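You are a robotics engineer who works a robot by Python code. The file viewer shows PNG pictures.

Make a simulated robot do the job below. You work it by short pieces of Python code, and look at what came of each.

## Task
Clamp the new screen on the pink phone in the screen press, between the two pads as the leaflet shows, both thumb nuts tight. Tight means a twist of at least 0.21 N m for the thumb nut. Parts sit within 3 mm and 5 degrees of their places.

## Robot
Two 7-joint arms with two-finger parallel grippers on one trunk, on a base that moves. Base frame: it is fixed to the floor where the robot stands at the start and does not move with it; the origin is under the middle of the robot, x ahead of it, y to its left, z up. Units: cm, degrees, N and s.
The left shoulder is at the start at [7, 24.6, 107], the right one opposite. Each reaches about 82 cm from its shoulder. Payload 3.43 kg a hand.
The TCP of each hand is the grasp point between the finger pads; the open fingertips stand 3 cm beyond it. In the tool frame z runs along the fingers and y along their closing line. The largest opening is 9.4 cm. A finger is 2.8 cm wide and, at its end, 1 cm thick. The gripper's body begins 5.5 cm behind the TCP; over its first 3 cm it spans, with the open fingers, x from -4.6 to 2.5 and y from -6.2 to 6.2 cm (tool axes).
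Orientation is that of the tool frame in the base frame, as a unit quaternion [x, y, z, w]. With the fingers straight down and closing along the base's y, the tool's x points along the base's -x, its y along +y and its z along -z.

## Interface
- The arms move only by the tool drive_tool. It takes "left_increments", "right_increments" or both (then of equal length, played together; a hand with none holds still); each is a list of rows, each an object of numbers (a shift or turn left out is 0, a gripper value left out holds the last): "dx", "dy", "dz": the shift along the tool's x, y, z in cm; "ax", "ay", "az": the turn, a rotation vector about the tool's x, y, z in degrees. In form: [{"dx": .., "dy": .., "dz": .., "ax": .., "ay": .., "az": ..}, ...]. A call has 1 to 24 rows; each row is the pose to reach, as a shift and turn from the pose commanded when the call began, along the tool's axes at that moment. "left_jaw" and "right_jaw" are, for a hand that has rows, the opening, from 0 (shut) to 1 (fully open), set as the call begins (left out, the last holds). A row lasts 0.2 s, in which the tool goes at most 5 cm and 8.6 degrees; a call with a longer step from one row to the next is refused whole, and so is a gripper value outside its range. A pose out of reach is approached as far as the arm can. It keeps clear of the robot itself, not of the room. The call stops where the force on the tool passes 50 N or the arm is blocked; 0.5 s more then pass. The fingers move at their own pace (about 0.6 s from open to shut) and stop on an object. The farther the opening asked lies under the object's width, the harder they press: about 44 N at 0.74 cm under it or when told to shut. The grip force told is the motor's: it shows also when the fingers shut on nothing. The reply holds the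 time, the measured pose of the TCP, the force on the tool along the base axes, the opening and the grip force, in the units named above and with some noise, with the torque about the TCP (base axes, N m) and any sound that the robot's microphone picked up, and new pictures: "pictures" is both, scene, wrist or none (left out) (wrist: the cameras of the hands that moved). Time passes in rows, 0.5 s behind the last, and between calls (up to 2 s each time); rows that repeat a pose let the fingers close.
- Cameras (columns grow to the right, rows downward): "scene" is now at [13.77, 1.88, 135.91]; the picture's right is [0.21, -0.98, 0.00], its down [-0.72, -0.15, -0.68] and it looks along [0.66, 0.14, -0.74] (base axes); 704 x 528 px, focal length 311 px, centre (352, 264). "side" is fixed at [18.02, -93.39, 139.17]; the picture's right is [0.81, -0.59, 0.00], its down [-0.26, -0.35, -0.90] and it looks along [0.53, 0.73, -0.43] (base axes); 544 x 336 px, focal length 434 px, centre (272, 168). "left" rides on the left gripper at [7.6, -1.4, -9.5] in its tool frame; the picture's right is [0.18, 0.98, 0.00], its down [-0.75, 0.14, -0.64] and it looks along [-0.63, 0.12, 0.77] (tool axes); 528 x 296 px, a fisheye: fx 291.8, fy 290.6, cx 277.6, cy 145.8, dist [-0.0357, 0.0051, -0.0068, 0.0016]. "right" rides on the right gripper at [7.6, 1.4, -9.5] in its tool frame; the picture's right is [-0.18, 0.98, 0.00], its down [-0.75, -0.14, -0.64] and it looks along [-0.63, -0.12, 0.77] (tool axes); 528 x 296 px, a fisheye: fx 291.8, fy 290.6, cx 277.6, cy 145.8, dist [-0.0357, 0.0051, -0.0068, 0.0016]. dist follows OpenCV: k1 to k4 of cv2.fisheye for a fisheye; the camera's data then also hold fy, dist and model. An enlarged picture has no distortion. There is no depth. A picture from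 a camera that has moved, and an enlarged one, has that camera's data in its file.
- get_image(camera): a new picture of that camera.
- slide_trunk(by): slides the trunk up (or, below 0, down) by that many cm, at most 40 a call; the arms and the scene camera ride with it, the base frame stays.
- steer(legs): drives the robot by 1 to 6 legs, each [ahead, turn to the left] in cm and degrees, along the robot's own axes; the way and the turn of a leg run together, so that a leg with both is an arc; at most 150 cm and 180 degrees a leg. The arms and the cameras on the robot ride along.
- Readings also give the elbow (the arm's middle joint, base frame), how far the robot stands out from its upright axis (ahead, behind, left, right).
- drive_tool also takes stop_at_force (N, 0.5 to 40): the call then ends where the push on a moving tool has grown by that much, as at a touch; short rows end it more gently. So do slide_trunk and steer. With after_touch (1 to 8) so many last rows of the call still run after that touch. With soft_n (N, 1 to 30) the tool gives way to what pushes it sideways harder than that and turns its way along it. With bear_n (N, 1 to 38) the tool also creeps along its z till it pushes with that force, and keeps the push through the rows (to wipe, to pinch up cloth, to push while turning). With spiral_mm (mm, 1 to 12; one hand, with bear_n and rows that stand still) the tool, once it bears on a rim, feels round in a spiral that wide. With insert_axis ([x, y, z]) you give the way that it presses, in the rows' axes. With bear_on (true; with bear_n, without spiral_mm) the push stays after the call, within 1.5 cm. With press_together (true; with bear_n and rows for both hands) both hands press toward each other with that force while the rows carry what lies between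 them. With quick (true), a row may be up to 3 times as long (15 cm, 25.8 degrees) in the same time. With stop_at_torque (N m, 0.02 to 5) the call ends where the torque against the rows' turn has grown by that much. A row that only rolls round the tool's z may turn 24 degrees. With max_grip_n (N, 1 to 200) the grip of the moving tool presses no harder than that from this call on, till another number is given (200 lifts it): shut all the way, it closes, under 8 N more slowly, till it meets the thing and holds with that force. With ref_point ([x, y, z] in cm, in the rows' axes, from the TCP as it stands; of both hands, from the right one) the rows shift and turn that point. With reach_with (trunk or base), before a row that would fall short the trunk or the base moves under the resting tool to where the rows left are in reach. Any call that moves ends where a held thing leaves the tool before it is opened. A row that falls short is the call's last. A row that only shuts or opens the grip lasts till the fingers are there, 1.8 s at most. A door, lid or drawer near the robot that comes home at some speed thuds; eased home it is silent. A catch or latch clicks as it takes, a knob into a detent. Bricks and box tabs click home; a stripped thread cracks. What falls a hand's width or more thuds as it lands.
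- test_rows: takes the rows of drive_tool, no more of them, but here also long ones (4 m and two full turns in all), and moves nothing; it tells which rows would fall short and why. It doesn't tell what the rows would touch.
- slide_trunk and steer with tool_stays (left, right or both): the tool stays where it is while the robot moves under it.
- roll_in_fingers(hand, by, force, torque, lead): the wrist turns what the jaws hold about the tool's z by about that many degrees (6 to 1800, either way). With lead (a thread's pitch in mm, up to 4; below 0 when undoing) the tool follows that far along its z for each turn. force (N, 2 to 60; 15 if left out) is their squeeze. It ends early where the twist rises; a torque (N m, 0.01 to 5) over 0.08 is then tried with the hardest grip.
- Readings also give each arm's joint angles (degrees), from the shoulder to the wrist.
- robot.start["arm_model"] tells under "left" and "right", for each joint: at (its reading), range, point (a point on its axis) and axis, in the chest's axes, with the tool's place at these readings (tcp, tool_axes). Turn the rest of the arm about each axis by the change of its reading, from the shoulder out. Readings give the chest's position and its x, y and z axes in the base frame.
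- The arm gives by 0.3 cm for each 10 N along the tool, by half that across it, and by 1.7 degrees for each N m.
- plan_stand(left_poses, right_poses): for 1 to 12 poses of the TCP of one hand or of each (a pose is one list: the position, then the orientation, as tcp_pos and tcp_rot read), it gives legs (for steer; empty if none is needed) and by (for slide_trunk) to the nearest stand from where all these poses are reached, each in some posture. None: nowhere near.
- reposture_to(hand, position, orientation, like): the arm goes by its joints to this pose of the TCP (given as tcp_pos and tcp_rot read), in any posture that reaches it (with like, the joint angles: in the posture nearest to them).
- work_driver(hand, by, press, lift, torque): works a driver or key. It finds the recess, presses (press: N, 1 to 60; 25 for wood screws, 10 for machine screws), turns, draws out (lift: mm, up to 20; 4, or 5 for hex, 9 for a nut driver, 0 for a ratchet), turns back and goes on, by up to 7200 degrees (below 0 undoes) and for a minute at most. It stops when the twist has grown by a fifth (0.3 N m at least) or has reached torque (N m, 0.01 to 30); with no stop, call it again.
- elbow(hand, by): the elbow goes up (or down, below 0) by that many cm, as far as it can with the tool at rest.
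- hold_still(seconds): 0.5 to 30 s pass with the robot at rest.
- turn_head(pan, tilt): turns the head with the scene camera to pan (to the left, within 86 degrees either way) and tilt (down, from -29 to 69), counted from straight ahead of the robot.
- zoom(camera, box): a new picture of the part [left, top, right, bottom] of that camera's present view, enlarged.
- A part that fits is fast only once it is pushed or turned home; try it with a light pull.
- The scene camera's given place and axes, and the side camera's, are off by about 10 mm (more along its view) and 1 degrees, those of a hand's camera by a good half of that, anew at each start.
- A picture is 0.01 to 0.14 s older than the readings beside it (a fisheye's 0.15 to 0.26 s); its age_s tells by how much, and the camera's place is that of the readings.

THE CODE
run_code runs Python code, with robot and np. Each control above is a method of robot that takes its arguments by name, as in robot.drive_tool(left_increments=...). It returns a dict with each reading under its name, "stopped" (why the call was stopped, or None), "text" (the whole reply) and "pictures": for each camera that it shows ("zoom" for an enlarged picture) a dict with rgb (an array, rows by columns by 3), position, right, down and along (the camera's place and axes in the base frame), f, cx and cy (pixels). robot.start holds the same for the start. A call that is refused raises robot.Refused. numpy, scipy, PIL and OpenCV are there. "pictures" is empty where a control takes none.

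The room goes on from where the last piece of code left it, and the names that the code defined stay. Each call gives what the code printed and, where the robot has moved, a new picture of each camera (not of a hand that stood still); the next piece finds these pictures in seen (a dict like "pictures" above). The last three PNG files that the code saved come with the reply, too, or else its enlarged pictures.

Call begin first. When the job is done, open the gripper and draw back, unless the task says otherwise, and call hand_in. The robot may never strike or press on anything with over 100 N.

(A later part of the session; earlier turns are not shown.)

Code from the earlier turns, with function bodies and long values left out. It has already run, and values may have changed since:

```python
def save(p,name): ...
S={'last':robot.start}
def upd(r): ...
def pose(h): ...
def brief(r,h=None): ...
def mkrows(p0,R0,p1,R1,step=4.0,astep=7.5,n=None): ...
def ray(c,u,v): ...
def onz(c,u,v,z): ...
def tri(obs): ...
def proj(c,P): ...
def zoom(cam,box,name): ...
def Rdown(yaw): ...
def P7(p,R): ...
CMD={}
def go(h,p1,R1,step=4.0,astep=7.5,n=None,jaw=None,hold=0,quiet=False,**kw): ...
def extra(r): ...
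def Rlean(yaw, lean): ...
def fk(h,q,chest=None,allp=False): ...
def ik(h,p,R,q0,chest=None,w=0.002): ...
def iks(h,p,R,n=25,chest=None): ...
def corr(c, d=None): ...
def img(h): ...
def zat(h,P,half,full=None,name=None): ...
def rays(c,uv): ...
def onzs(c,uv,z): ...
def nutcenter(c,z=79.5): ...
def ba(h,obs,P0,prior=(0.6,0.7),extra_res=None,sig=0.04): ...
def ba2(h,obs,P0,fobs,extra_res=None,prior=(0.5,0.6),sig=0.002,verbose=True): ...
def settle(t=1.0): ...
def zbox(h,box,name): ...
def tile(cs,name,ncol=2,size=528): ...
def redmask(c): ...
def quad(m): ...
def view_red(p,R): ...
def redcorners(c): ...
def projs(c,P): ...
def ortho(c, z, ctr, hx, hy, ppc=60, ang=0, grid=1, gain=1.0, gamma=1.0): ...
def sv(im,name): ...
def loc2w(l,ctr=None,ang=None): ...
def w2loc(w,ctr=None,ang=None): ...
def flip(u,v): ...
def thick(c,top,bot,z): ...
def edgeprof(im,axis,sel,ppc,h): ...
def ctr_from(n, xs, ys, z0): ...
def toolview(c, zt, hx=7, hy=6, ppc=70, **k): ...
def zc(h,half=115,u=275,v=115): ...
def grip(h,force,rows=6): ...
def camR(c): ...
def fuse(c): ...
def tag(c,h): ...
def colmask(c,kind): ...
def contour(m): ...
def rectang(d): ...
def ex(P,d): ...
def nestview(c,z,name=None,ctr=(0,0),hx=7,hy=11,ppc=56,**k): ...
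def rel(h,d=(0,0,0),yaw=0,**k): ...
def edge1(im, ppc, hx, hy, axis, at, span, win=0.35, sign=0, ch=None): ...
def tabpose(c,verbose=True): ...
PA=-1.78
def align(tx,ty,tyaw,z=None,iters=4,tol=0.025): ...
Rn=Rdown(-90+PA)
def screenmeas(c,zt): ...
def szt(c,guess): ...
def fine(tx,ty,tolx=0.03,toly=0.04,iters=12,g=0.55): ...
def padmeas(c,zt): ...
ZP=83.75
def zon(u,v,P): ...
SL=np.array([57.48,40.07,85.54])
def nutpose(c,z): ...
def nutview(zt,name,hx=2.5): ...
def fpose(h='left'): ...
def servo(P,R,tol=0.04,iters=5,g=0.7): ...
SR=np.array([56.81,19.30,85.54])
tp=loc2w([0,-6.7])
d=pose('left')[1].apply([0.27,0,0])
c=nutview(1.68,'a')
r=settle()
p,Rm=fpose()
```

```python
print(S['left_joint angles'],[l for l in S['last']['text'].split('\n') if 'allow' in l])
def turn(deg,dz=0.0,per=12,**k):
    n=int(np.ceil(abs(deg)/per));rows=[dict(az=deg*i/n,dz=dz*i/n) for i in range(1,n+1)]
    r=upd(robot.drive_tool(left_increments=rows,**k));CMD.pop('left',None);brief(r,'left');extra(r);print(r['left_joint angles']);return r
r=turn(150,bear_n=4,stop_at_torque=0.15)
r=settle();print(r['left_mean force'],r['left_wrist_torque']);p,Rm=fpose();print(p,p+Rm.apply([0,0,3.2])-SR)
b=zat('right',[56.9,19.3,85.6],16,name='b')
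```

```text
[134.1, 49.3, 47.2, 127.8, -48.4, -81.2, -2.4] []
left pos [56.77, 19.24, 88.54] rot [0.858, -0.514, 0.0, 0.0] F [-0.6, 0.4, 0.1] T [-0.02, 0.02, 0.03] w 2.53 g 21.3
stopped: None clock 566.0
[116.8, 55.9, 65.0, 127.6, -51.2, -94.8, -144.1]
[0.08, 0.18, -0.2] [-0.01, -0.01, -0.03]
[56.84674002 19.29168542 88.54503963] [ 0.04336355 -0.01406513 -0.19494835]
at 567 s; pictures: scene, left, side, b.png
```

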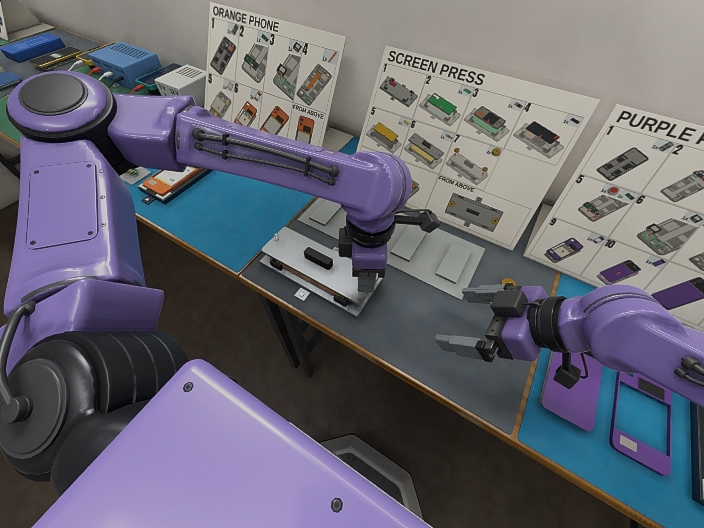

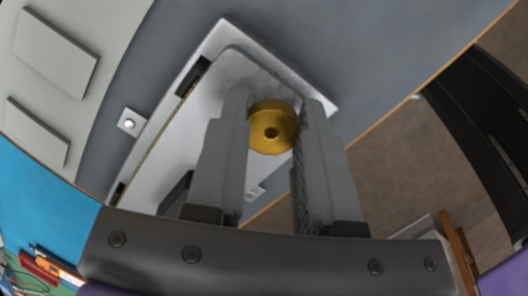

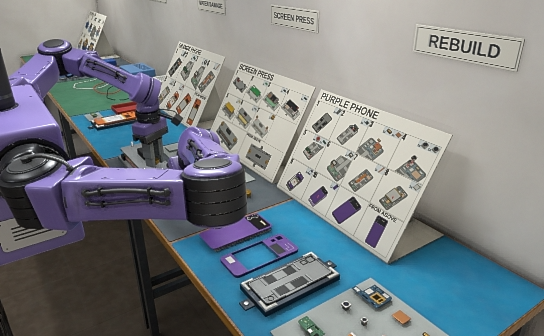

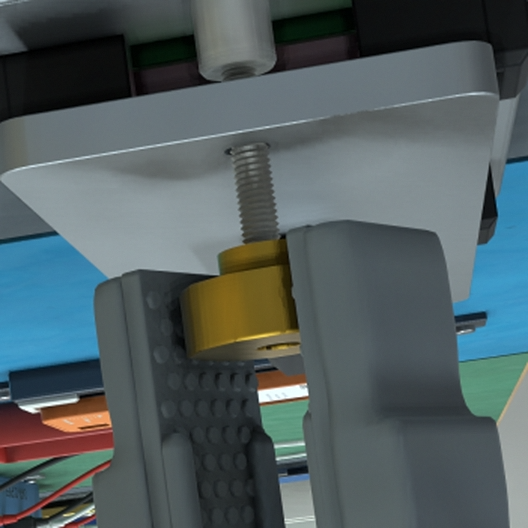

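```python
r=upd(robot.drive_tool(left_increments=[dict(dz=-0.05*i) for i in range(1,5)]+[dict(dz=-0.2)]*4));brief(r,'left');print(r.get('left_mean force'));extra(r)
b=zat('right',[56.9,19.3,85.6],16,name='b')
r=upd(robot.drive_tool(left_increments=[dict(dz=0.05*i) for i in range(1,5)]+[dict(dz=0.2)]*4));brief(r,'left');print(r.get('left_mean force'));extra(r)
```

```text
left pos [56.87, 19.22, 88.61] rot [0.858, -0.514, 0.001, 0.0] F [0.5, 0.0, -0.8] T [0.04, 0.02, -0.01] w 2.53 g 21.2
stopped: None clock 568.6
[-0.16, 0.1, -0.85]
left pos [56.86, 19.22, 88.54] rot [0.858, -0.514, 0.001, 0.0] F [0.5, 0.3, -1.1] T [-0.02, 0.01, -0.03] w 2.53 g 21.5
stopped: None clock 570.3
[0.28, -0.13, -0.44]
at 570 s; pictures: scene, side, b.png
```

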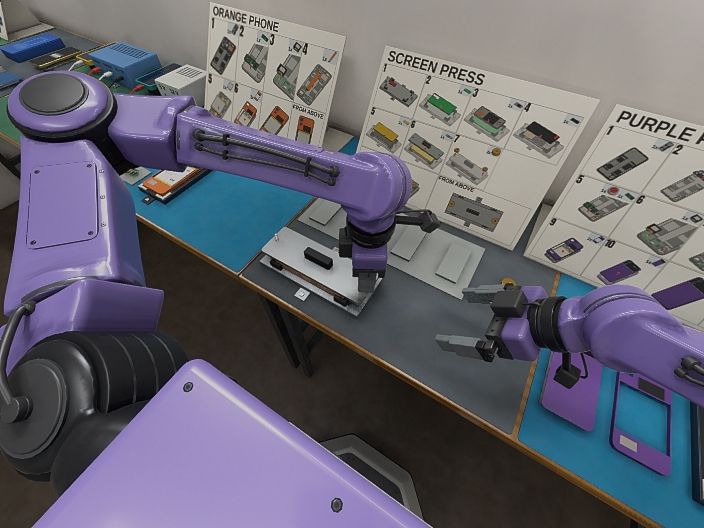

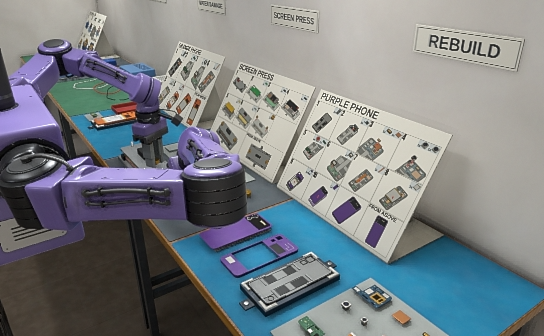

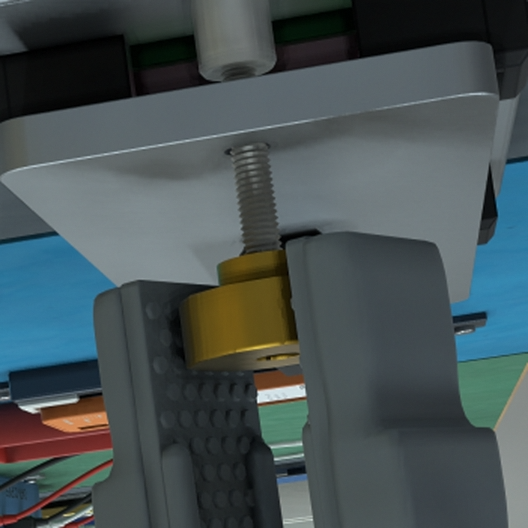

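```python
r=upd(robot.drive_tool(left_increments=[dict(dz=0.04*i) for i in range(1,21)],stop_at_force=4));brief(r,'left');extra(r)
r=settle();print(r['left_mean force'],r['left_wrist_torque']);p,Rm=fpose();print(p,p+Rm.apply([0,0,3.2])-SR)
b=zat('right',[56.9,19.3,85.6],16,name='b')
```

```text
left pos [56.91, 19.21, 87.9] rot [0.858, -0.514, 0.001, 0.0] F [-0.9, -0.4, -0.1] T [-0.02, -0.01, -0.02] w 2.53 g 22.0
stopped: None clock 574.7
[0.09, -0.2, -0.62] [-0.02, -0.02, 0.01]
[56.87590726 19.26852213 87.84478488] [ 0.07308222 -0.03174829 -0.89520707]
at 576 s; pictures: scene, left, side, b.png
```

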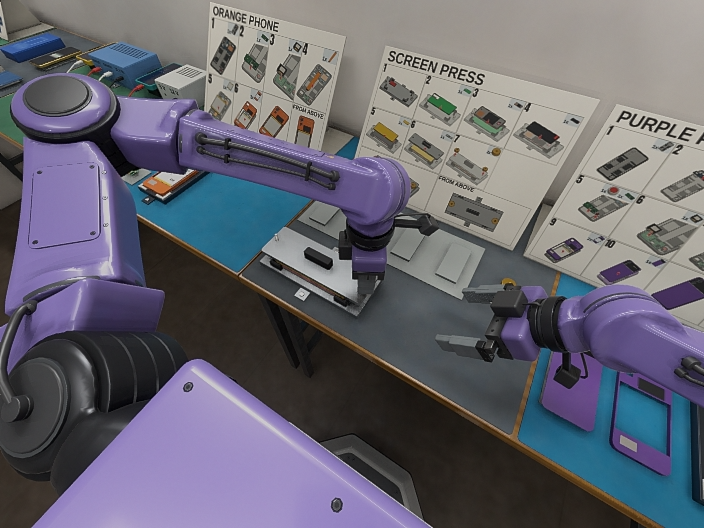

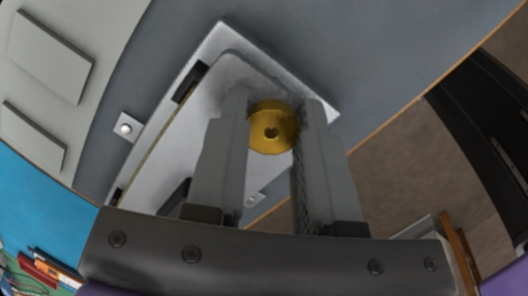

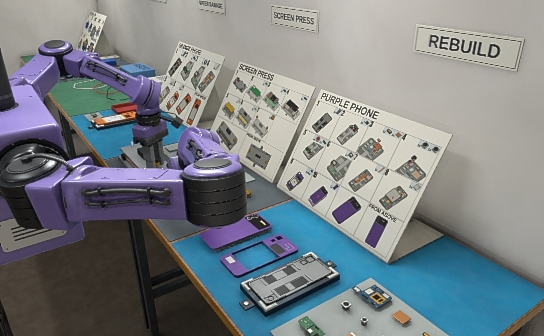

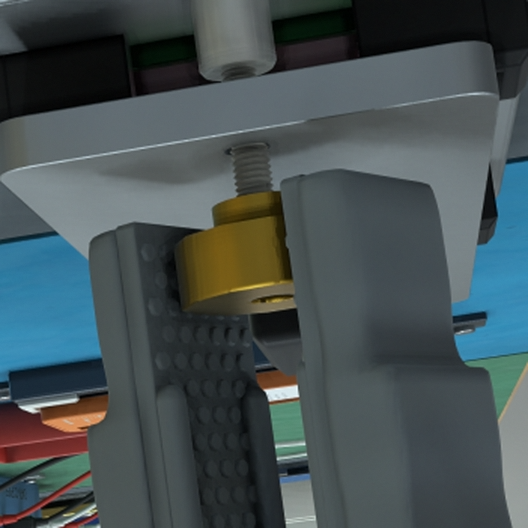

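```python
r=upd(robot.drive_tool(left_increments=[dict(dz=0.04*i) for i in range(1,24)],stop_at_force=4));brief(r,'left');extra(r)
r=settle();print(r['left_mean force'],r['left_wrist_torque']);p,Rm=fpose();print(p,p+Rm.apply([0,0,3.2])-SR)
b=zat('right',[56.9,19.3,85.0],16,name='b')
```

```text
left pos [56.93, 19.27, 87.36] rot [0.858, -0.514, 0.001, 0.0] F [0.1, 0.6, 0.2] T [-0.01, 0.02, 0.02] w 2.53 g 22.0
stopped: stopped in row 14 (left hand): the force on the tool changed by as much as was asked; the commanded pose now lies on the row's line, as far along as the tool got clock 579.0
  >> stopped in row 14 (left hand): the force on the tool changed by as much as was asked; the commanded pose now lies on the row's line, as far along as the tool got
[1.42, 1.03, 0.83] [0.02, 0.01, 0.0]
[56.9376854  19.3066509  87.35453965] [ 0.13567875  0.0014676  -1.38544617]
at 580 s; pictures: scene, left, side, b.png
```

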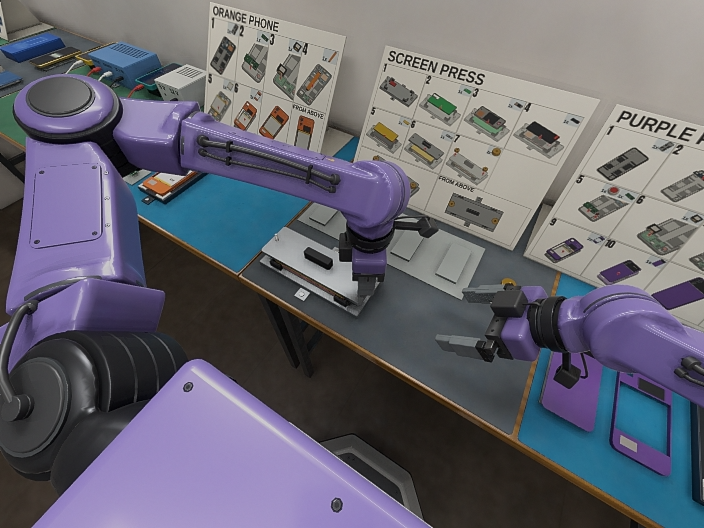

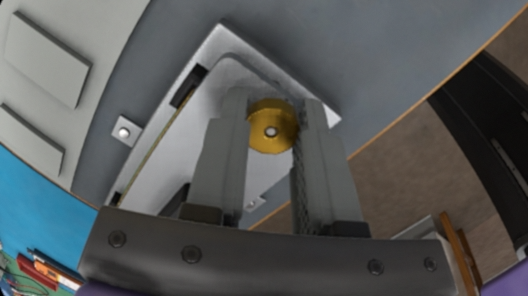

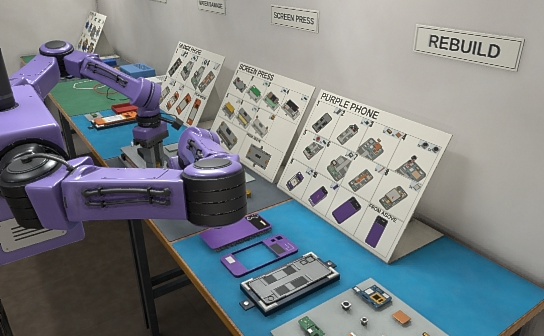

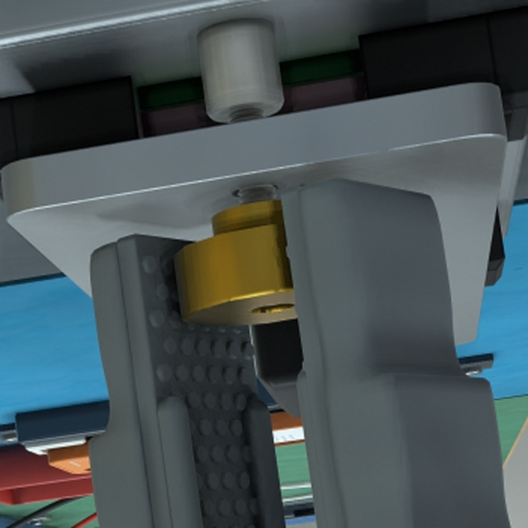

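```python
r=rel('left',jaw=0.38,hold=2,quiet=True)
r=turn(-270,per=18)
settle(.6);p,Rm=fpose();print(p,p+Rm.apply([0,0,3.2])-SR);nutview(1.6,'a')
r=grip('left',20)
r=turn(270,per=12,bear_n=4,stop_at_torque=0.12)
r=settle();print(r['left_mean force'],r['left_wrist_torque']);p,Rm=fpose();print(p,p+Rm.apply([0,0,3.2])-SR)
b=zat('right',[56.9,19.3,85.0],16,name='b')
r=upd(robot.drive_tool(left_increments=[dict(dz=-0.05*i) for i in range(1,6)]+[dict(dz=-0.25)]*4));brief(r,'left');print(r.get('left_mean force'));extra(r)
b=zat('right',[56.9,19.3,85.0],16,name='c')
r=upd(robot.drive_tool(left_increments=[dict(dz=0.05*i) for i in range(1,5)]+[dict(dz=0.2)]*4));brief(r,'left');print(r.get('left_mean force'));extra(r)
```

```text
left pos [56.89, 19.36, 87.43] rot [-0.242, 0.97, 0.0, 0.0] F [-0.7, 0.0, -1.1] T [-0.02, -0.01, 0.01] w 3.5 g 0.1
stopped: None clock 584.6
[154.5, 20.6, 21.5, 127.5, -29.5, -49.3, 89.1]
[56.89829108 19.36337874 87.42127624] [ 0.08922181  0.06328496 -1.31872363]
left pos [56.76, 19.43, 87.43] rot [-0.24, 0.971, -0.001, 0.0] F [-1.0, -0.2, 0.1] T [0.01, -0.03, -0.01] w 2.54 g 17.4
stopped: None clock 587.4
left pos [56.97, 19.34, 87.26] rot [0.858, -0.514, 0.001, 0.001] F [0.3, 0.1, 2.5] T [-0.02, 0.05, 0.04] w 2.54 g 17.4
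stopped: None clock 592.8
[122.5, 53.5, 56.6, 127.7, -53.0, -87.7, -147.4]
[-0.34, -0.1, 2.71] [-0.01, 0.04, 0.04]
[56.92758357 19.30726653 87.20745443] [ 1.25344448e-01 -3.22961619e-04 -1.53252716e+00]
left pos [56.97, 19.34, 87.26] rot [0.858, -0.514, 0.001, 0.0] F [2.8, 1.1, 0.5] T [0.04, -0.05, -0.01] w 2.54 g 16.9
stopped: None clock 595.6
[2.52, 1.07, -0.19]
left pos [56.97, 19.34, 87.26] rot [0.858, -0.514, 0.001, 0.0] F [1.7, 1.9, 2.9] T [-0.01, 0.02, -0.02] w 2.54 g 17.4
stopped: None clock 597.3
[2.5, 1.91, 3.0]
at 597 s; pictures: scene, side, a.png, b.png, c.png
```

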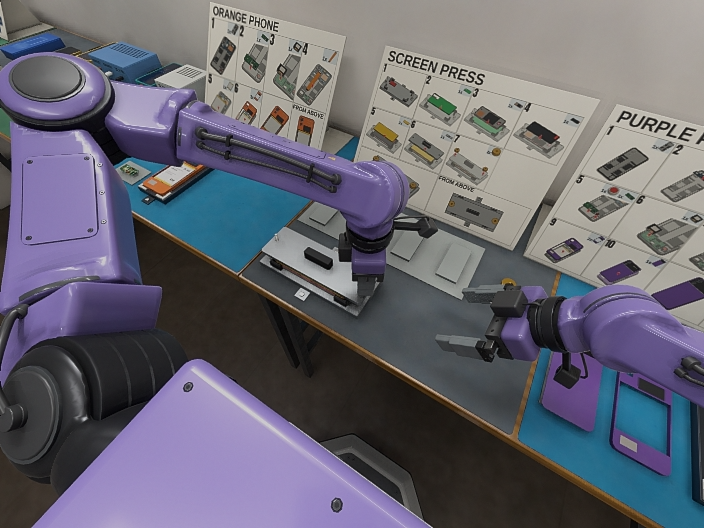

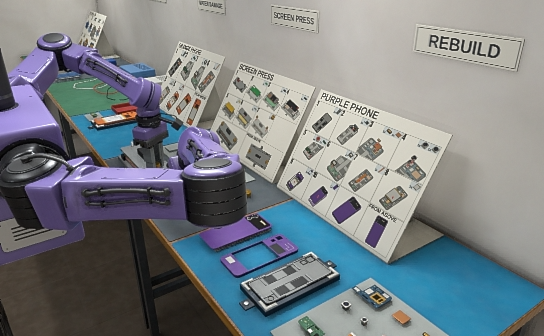

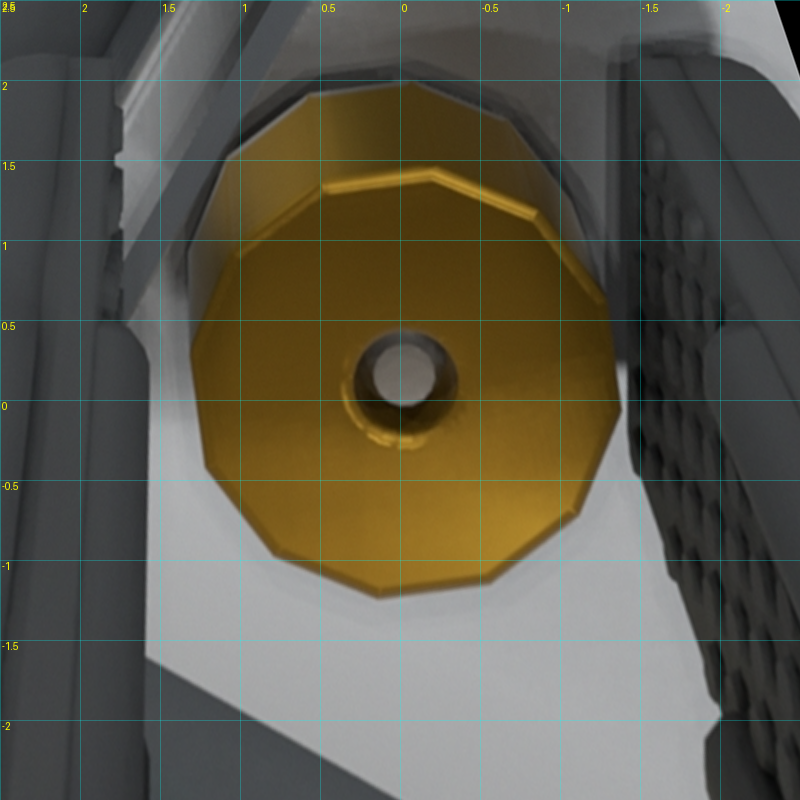

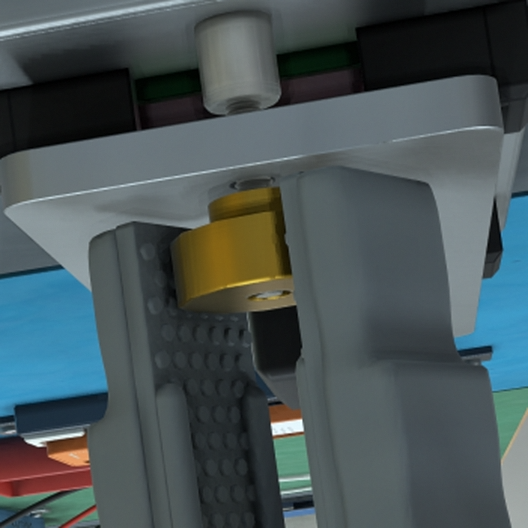

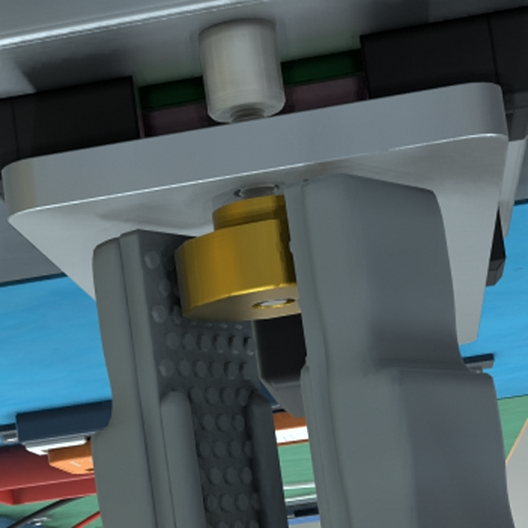

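```python
r=upd(robot.drive_tool(left_increments=[dict(dz=-0.12)]*2,left_jaw=0.38));CMD.pop('left',None)
r=turn(-180,per=18)
r=upd(robot.roll_in_fingers(hand='left',by=540,force=15,torque=0.06,lead=1.0));brief(r,'left');extra(r);print(r['left_joint angles'])
r=settle();p,Rm=fpose();print(p,p+Rm.apply([0,0,3.2])-SR)
b=zat('right',[56.9,19.3,85.0],16,name='b');nutview(1.6,'a')
```

```text
left pos [56.89, 19.35, 87.38] rot [0.516, 0.856, 0.002, 0.001] F [-1.1, -0.7, -0.2] T [-0.02, 0.02, 0.0] w 3.54 g 0.1
stopped: None clock 600.5
[149.0, 31.5, 28.0, 127.9, -40.8, -58.5, 11.6]
left pos [56.82, 19.26, 87.1] rot [0.856, -0.517, -0.002, 0.0] F [0.1, 0.2, 0.2] T [-0.04, 0.0, -0.02] w 3.96 g 0.1
stopped: None clock 629.6
  >> fingers rolled: 540.0
  >> strokes: 4
[138.8, 43.2, 39.0, 127.5, -48.5, -72.1, -157.3]
[56.85600822 19.3111395  87.05555207] [ 0.03879525  0.02129383 -1.68442369]
at 631 s; pictures: scene, left, side, b.png, a.png
```

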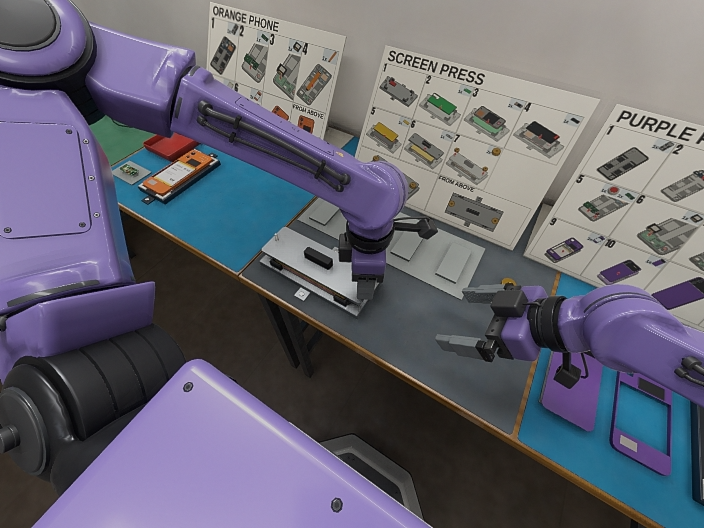

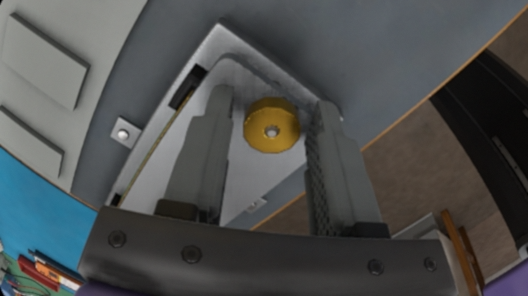

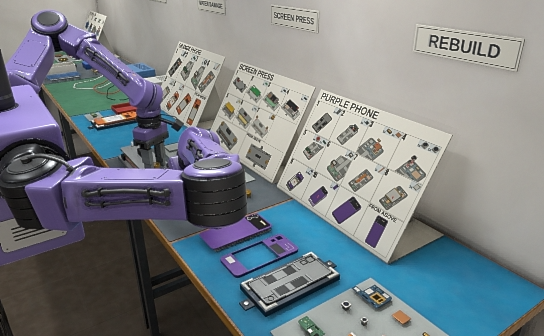

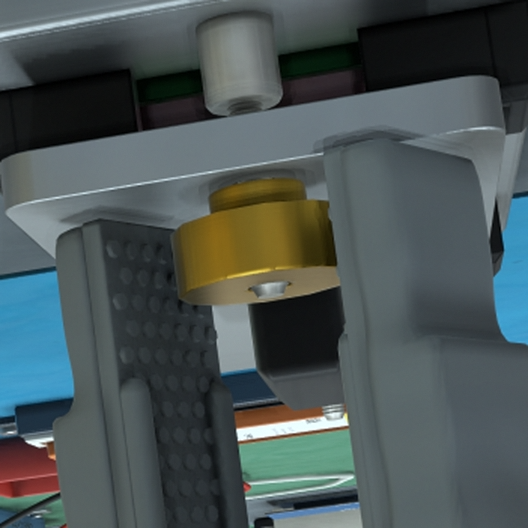

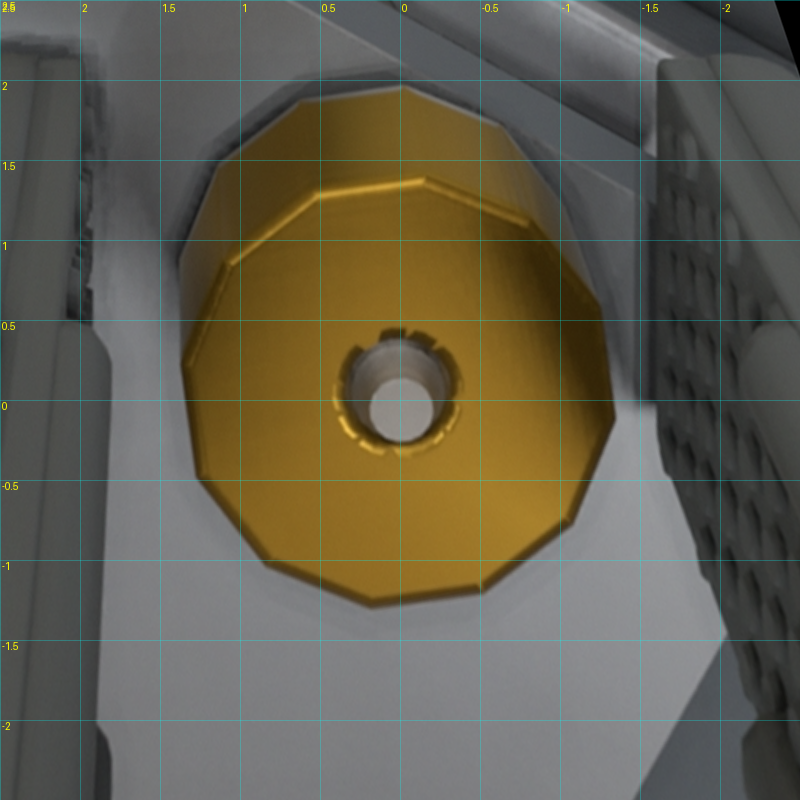

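```python
r=rel('left',[0,0,5],step=1,quiet=True,jaw=0.5)
r=go('right',[58,-10,95],Rlean(85,35),step=3,quiet=True)
r=go('right',[58,-28,100],Rlean(70,25),step=3,quiet=True)
r=go('left',[58,17,92.5],Rdown(-170),quiet=True)
r=go('left',[66,3,92],Rn,quiet=True)
r=go('left',[72.9,-4.5,86.5],Rn,step=2.5,quiet=True);settle();print(S['left_joint angles'])
c=zat('left',[72.9,-4.5,81.55],48,name='b');sv(ortho(c,81.5,[72.9,-4.5],2.5,2.5,160,0,grid=.5),'a');print(c['p'])
```

```text
[118.7, -15.9, 35.6, 57.4, -4.9, -77.1, -25.2]
[73.01637384 -4.34601116 86.61505122]
at 644 s; pictures: scene, right, left, side, b.png, a.png
```

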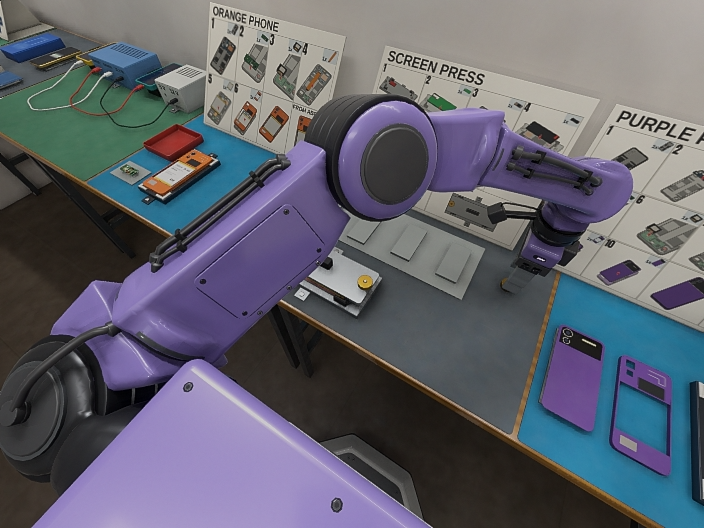

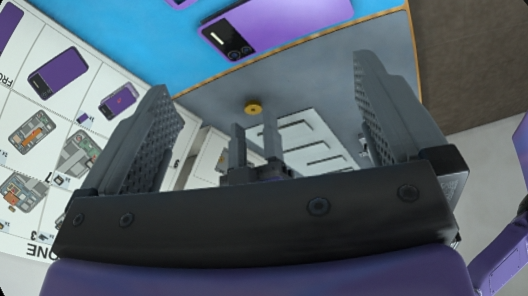

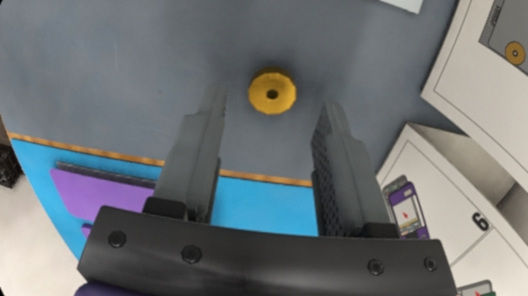

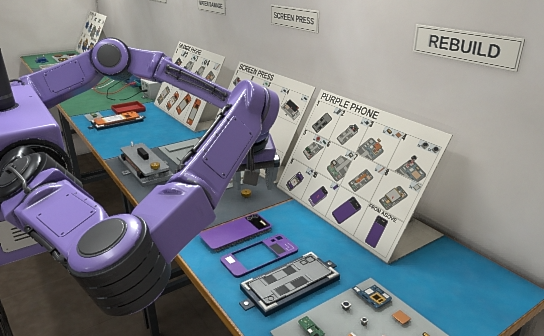

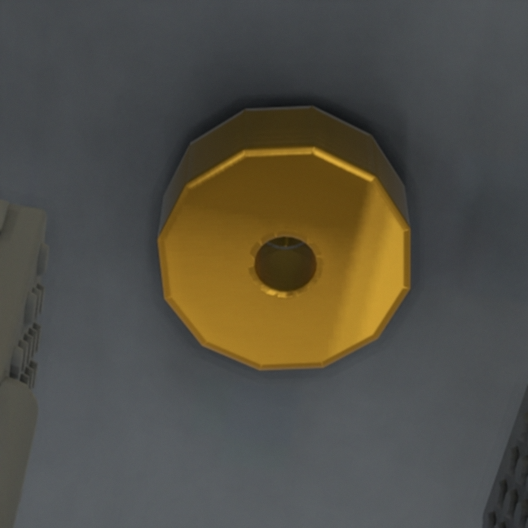

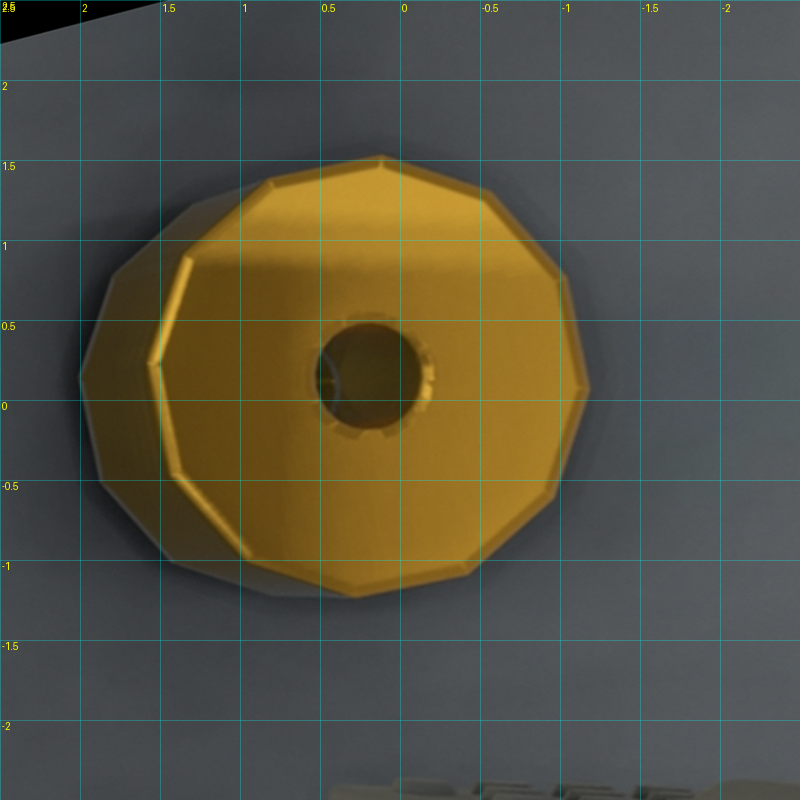

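```python
Rk=Rdown(-101.3)
r=go('left',[72.95,-4.28,85],Rk,step=1.2,quiet=True)
r=go('left',[72.95,-4.28,83.2],Rk,step=0.3,stop_at_force=3);settle(.7)
c=nutview(1.62,'a');print(c['p'],np.degrees((c['R']*Rk.inv()).as_rotvec()))
```

```text
left pos [72.98, -4.18, 83.23] rot [0.773, 0.634, 0.002, -0.001] F [0.1, 0.8, 0.1] T [-0.03, 0.01, -0.02] w 4.64 g 0.1
stopped: None clock 646.4
[73.02916918 -4.21407333 83.17500378] [ 0.15420438 -0.08021681  0.05806912]
at 647 s; pictures: scene, left, side, a.png
```

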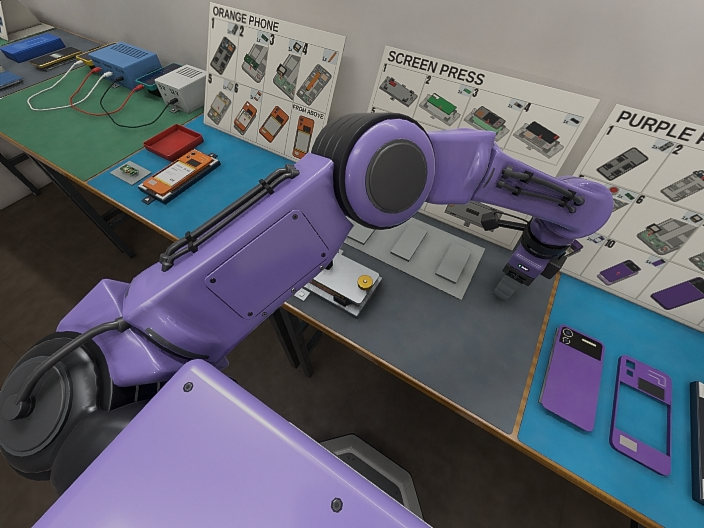

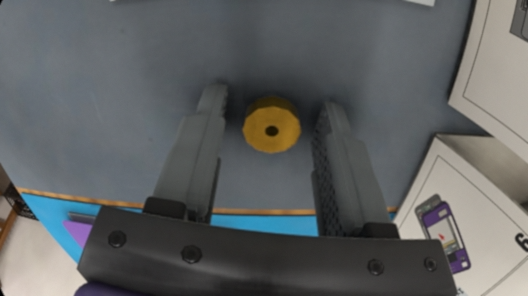

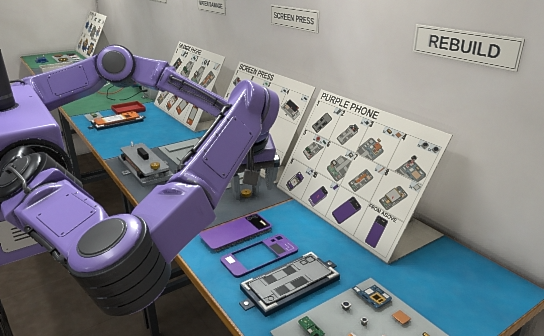

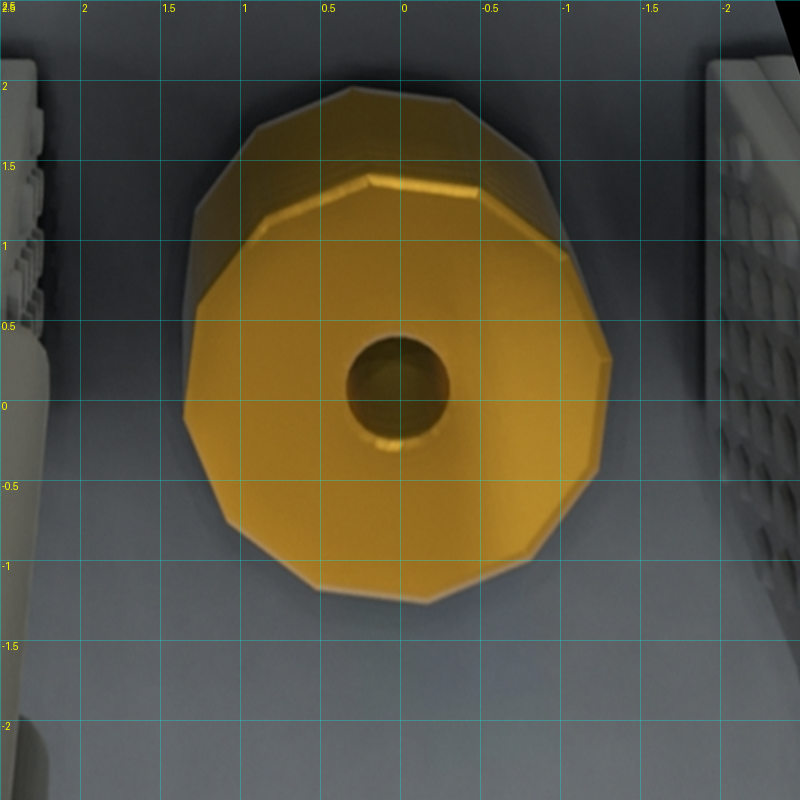

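```python
r=rel('left',[0.0,0.04,0],hold=1,quiet=True)
r=grip('left',25)
r=rel('left',[0,0,2],step=0.5);settle(.6);c=nutview(1.62,'a')
r=rel('left',[0,0,8],step=2,quiet=True)
r=go('left',[*SL[:2],93],Rn,step=3,quiet=True)
r=go('left',[*SL[:2],91.6],Rn,step=1,quiet=True);settle()
c=zc('left',80,275,82);print(c['p'],np.degrees((c['R']*Rn.inv()).as_rotvec()),S['left_joint angles'])
sv(np.hstack([ortho(c,ZP,SL,2.5,2.5,110,PA,grid=.5),ortho(c,85.54,SL,2.5,2.5,110,PA,grid=.5)]),'b')
```

```text
left pos [72.95, -4.09, 83.4] rot [0.773, 0.634, 0.002, -0.001] F [0.2, -0.1, -0.3] T [0.01, 0.03, 0.01] w 2.69 g 25.3
stopped: None clock 650.0
left pos [72.91, -4.1, 85.29] rot [0.773, 0.634, 0.002, -0.001] F [-0.1, 0.1, -0.5] T [-0.01, -0.01, 0.01] w 2.69 g 25.5
stopped: None clock 651.2
[57.45159177 40.28633609 91.60403526] [ 0.09332008  0.01968293 -0.02046679] [169.8, 92.3, 19.0, 122.3, -45.0, -122.4, -15.7]
at 659 s; pictures: scene, left, side, a.png, b.png
```

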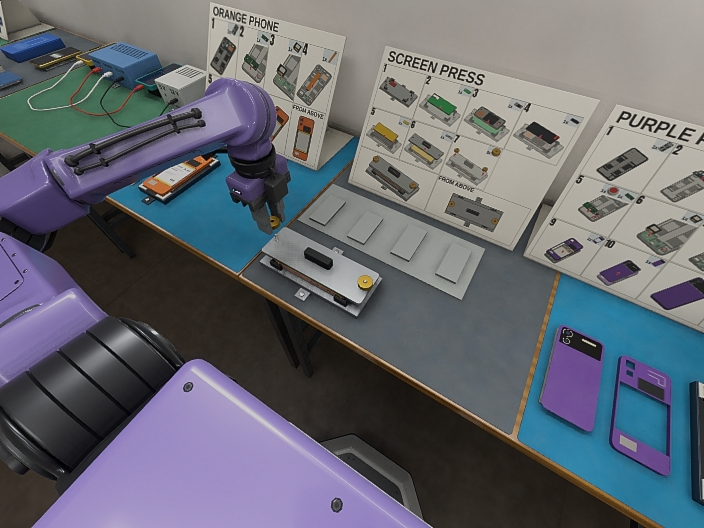

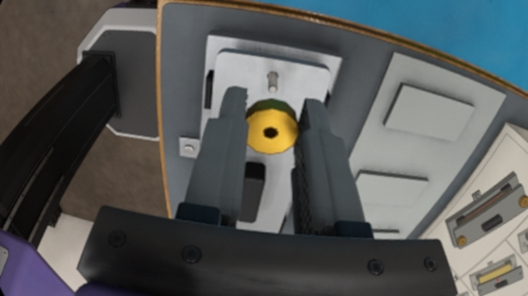

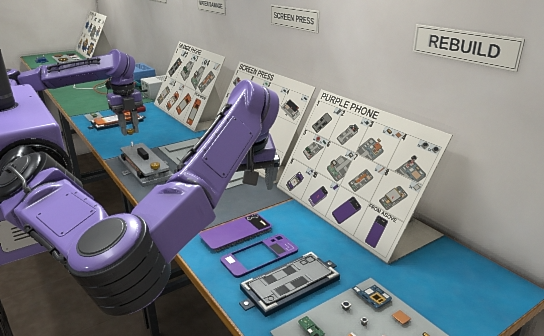

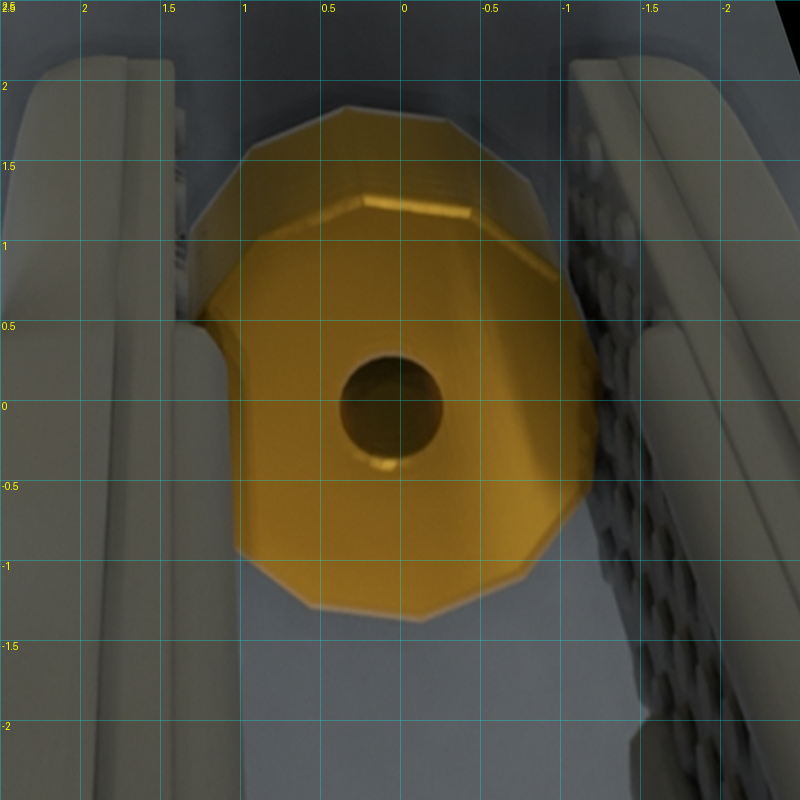

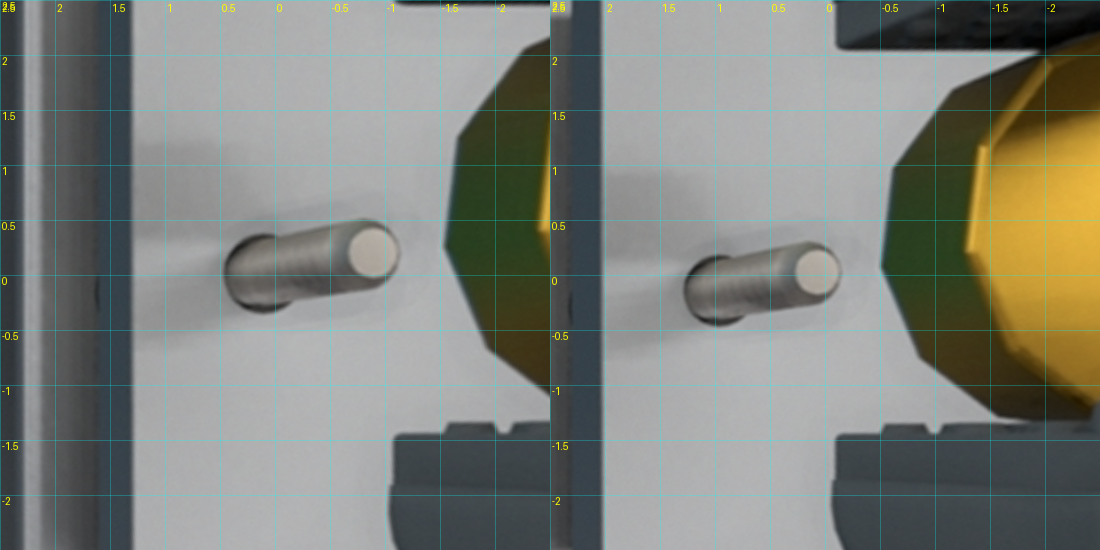

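```python
SL=np.array([57.49,40.11,85.54])
r=go('left',[57.54,40.05,89.05],Rn,step=.5,quiet=True);settle()
def studcheck(Sx):
    c=zc('left',70,275,72);print(c['p'],np.degrees((c['R']*Rn.inv()).as_rotvec()))
    im=ortho(c,ZP,Sx,2,2,200,PA,grid=.25);n=w2loc(c['p']+c['R'].apply([-0.05,-0.055,3.25]),Sx[:2]);print('nut at',n.round(3));return im
sv(studcheck(SL),'a')
```

```text
[57.55576971 40.2368008  88.99856099] [0.09433609 0.05902939 0.01624126]
nut at [0.003 0.084]
at 664 s; pictures: scene, left, side, a.png
```

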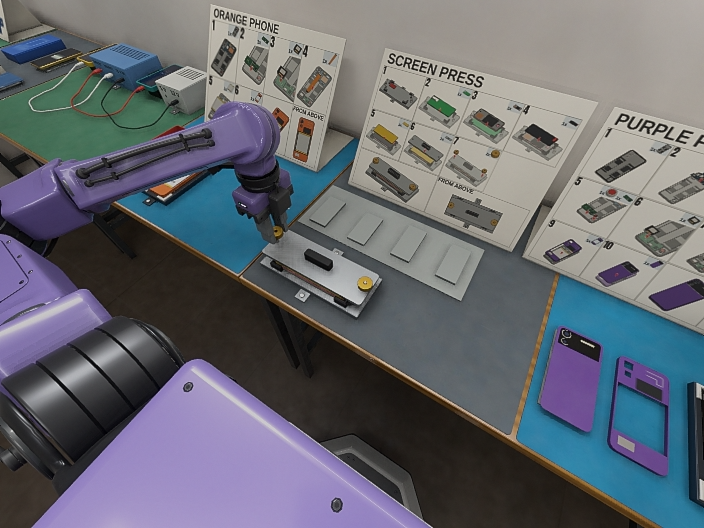

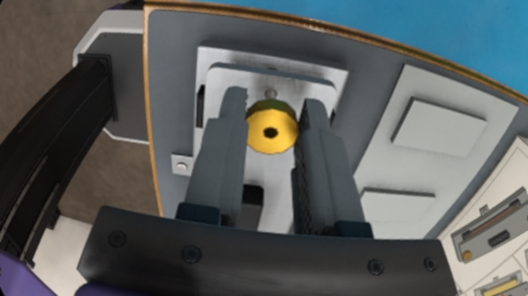

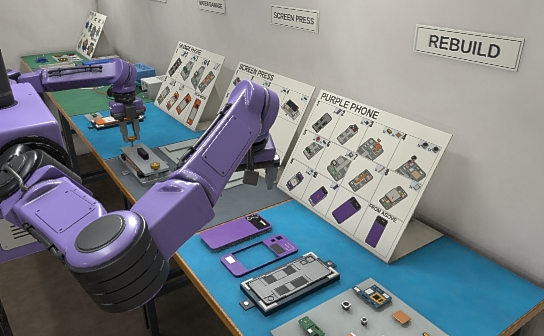

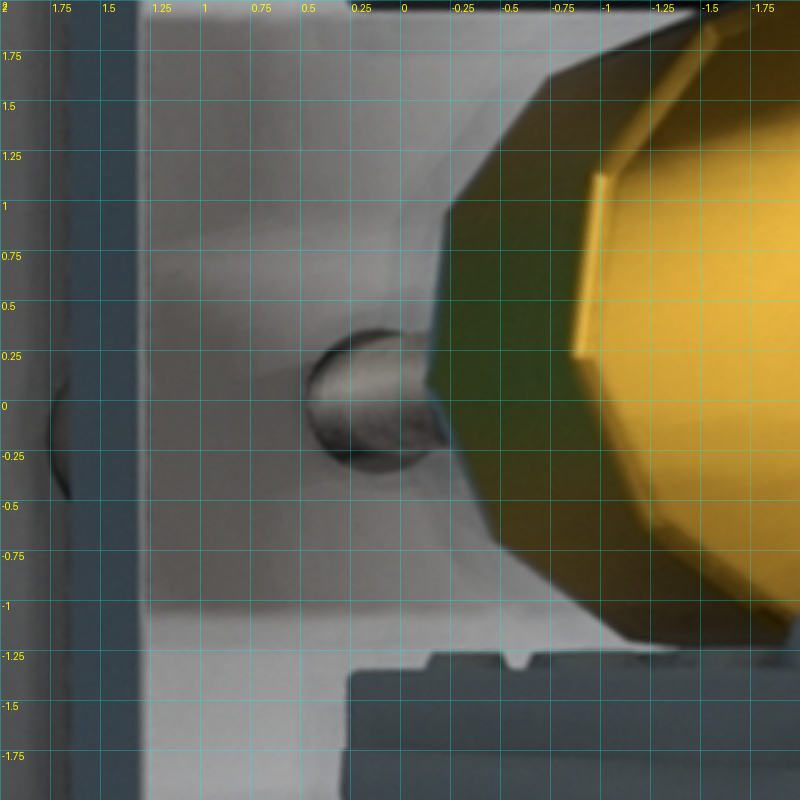

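```python
r=rel('left',[0,0,-0.9],step=0.04,stop_at_force=3);r=settle(.7);print(r['left_mean force'],r['left_wrist_torque']);p,Rm=fpose();print(p,p+Rm.apply([0,0,3.25])-SL)
if p[2]<88.4:
    r=rel('left',[0,0,-1.1],step=0.05,stop_at_force=4);r=settle(.7);print(r['left_mean force'],r['left_wrist_torque']);p,Rm=fpose();print(p,p+Rm.apply([0,0,3.25])-SL)
sv(studcheck(SL),'a');nutview(1.62,'b')
```

```text
left pos [57.62, 40.1, 89.05] rot [0.718, 0.696, 0.001, -0.001] F [-0.7, 0.6, 0.2] T [0.02, 0.07, 0.02] w 2.69 g 25.4
stopped: stopped in row 5 (left hand): the force on the tool changed by as much as was asked; the commanded pose now lies on the row's line, as far along as the tool got clock 665.6
  >> stopped in row 5 (left hand): the force on the tool changed by as much as was asked; the commanded pose now lies on the row's line, as far along as the tool got
[-0.25, 0.18, 0.31] [-0.01, 0.0, 0.0]
[57.58842182 40.1794801  88.97612567] [0.09341502 0.07664817 0.18613743]
[57.58842182 40.1794801  88.97612567] [0.12638285 0.088248   0.01749052]
nut at [0.036 0.029]
at 666 s; pictures: scene, side, a.png, b.png
```

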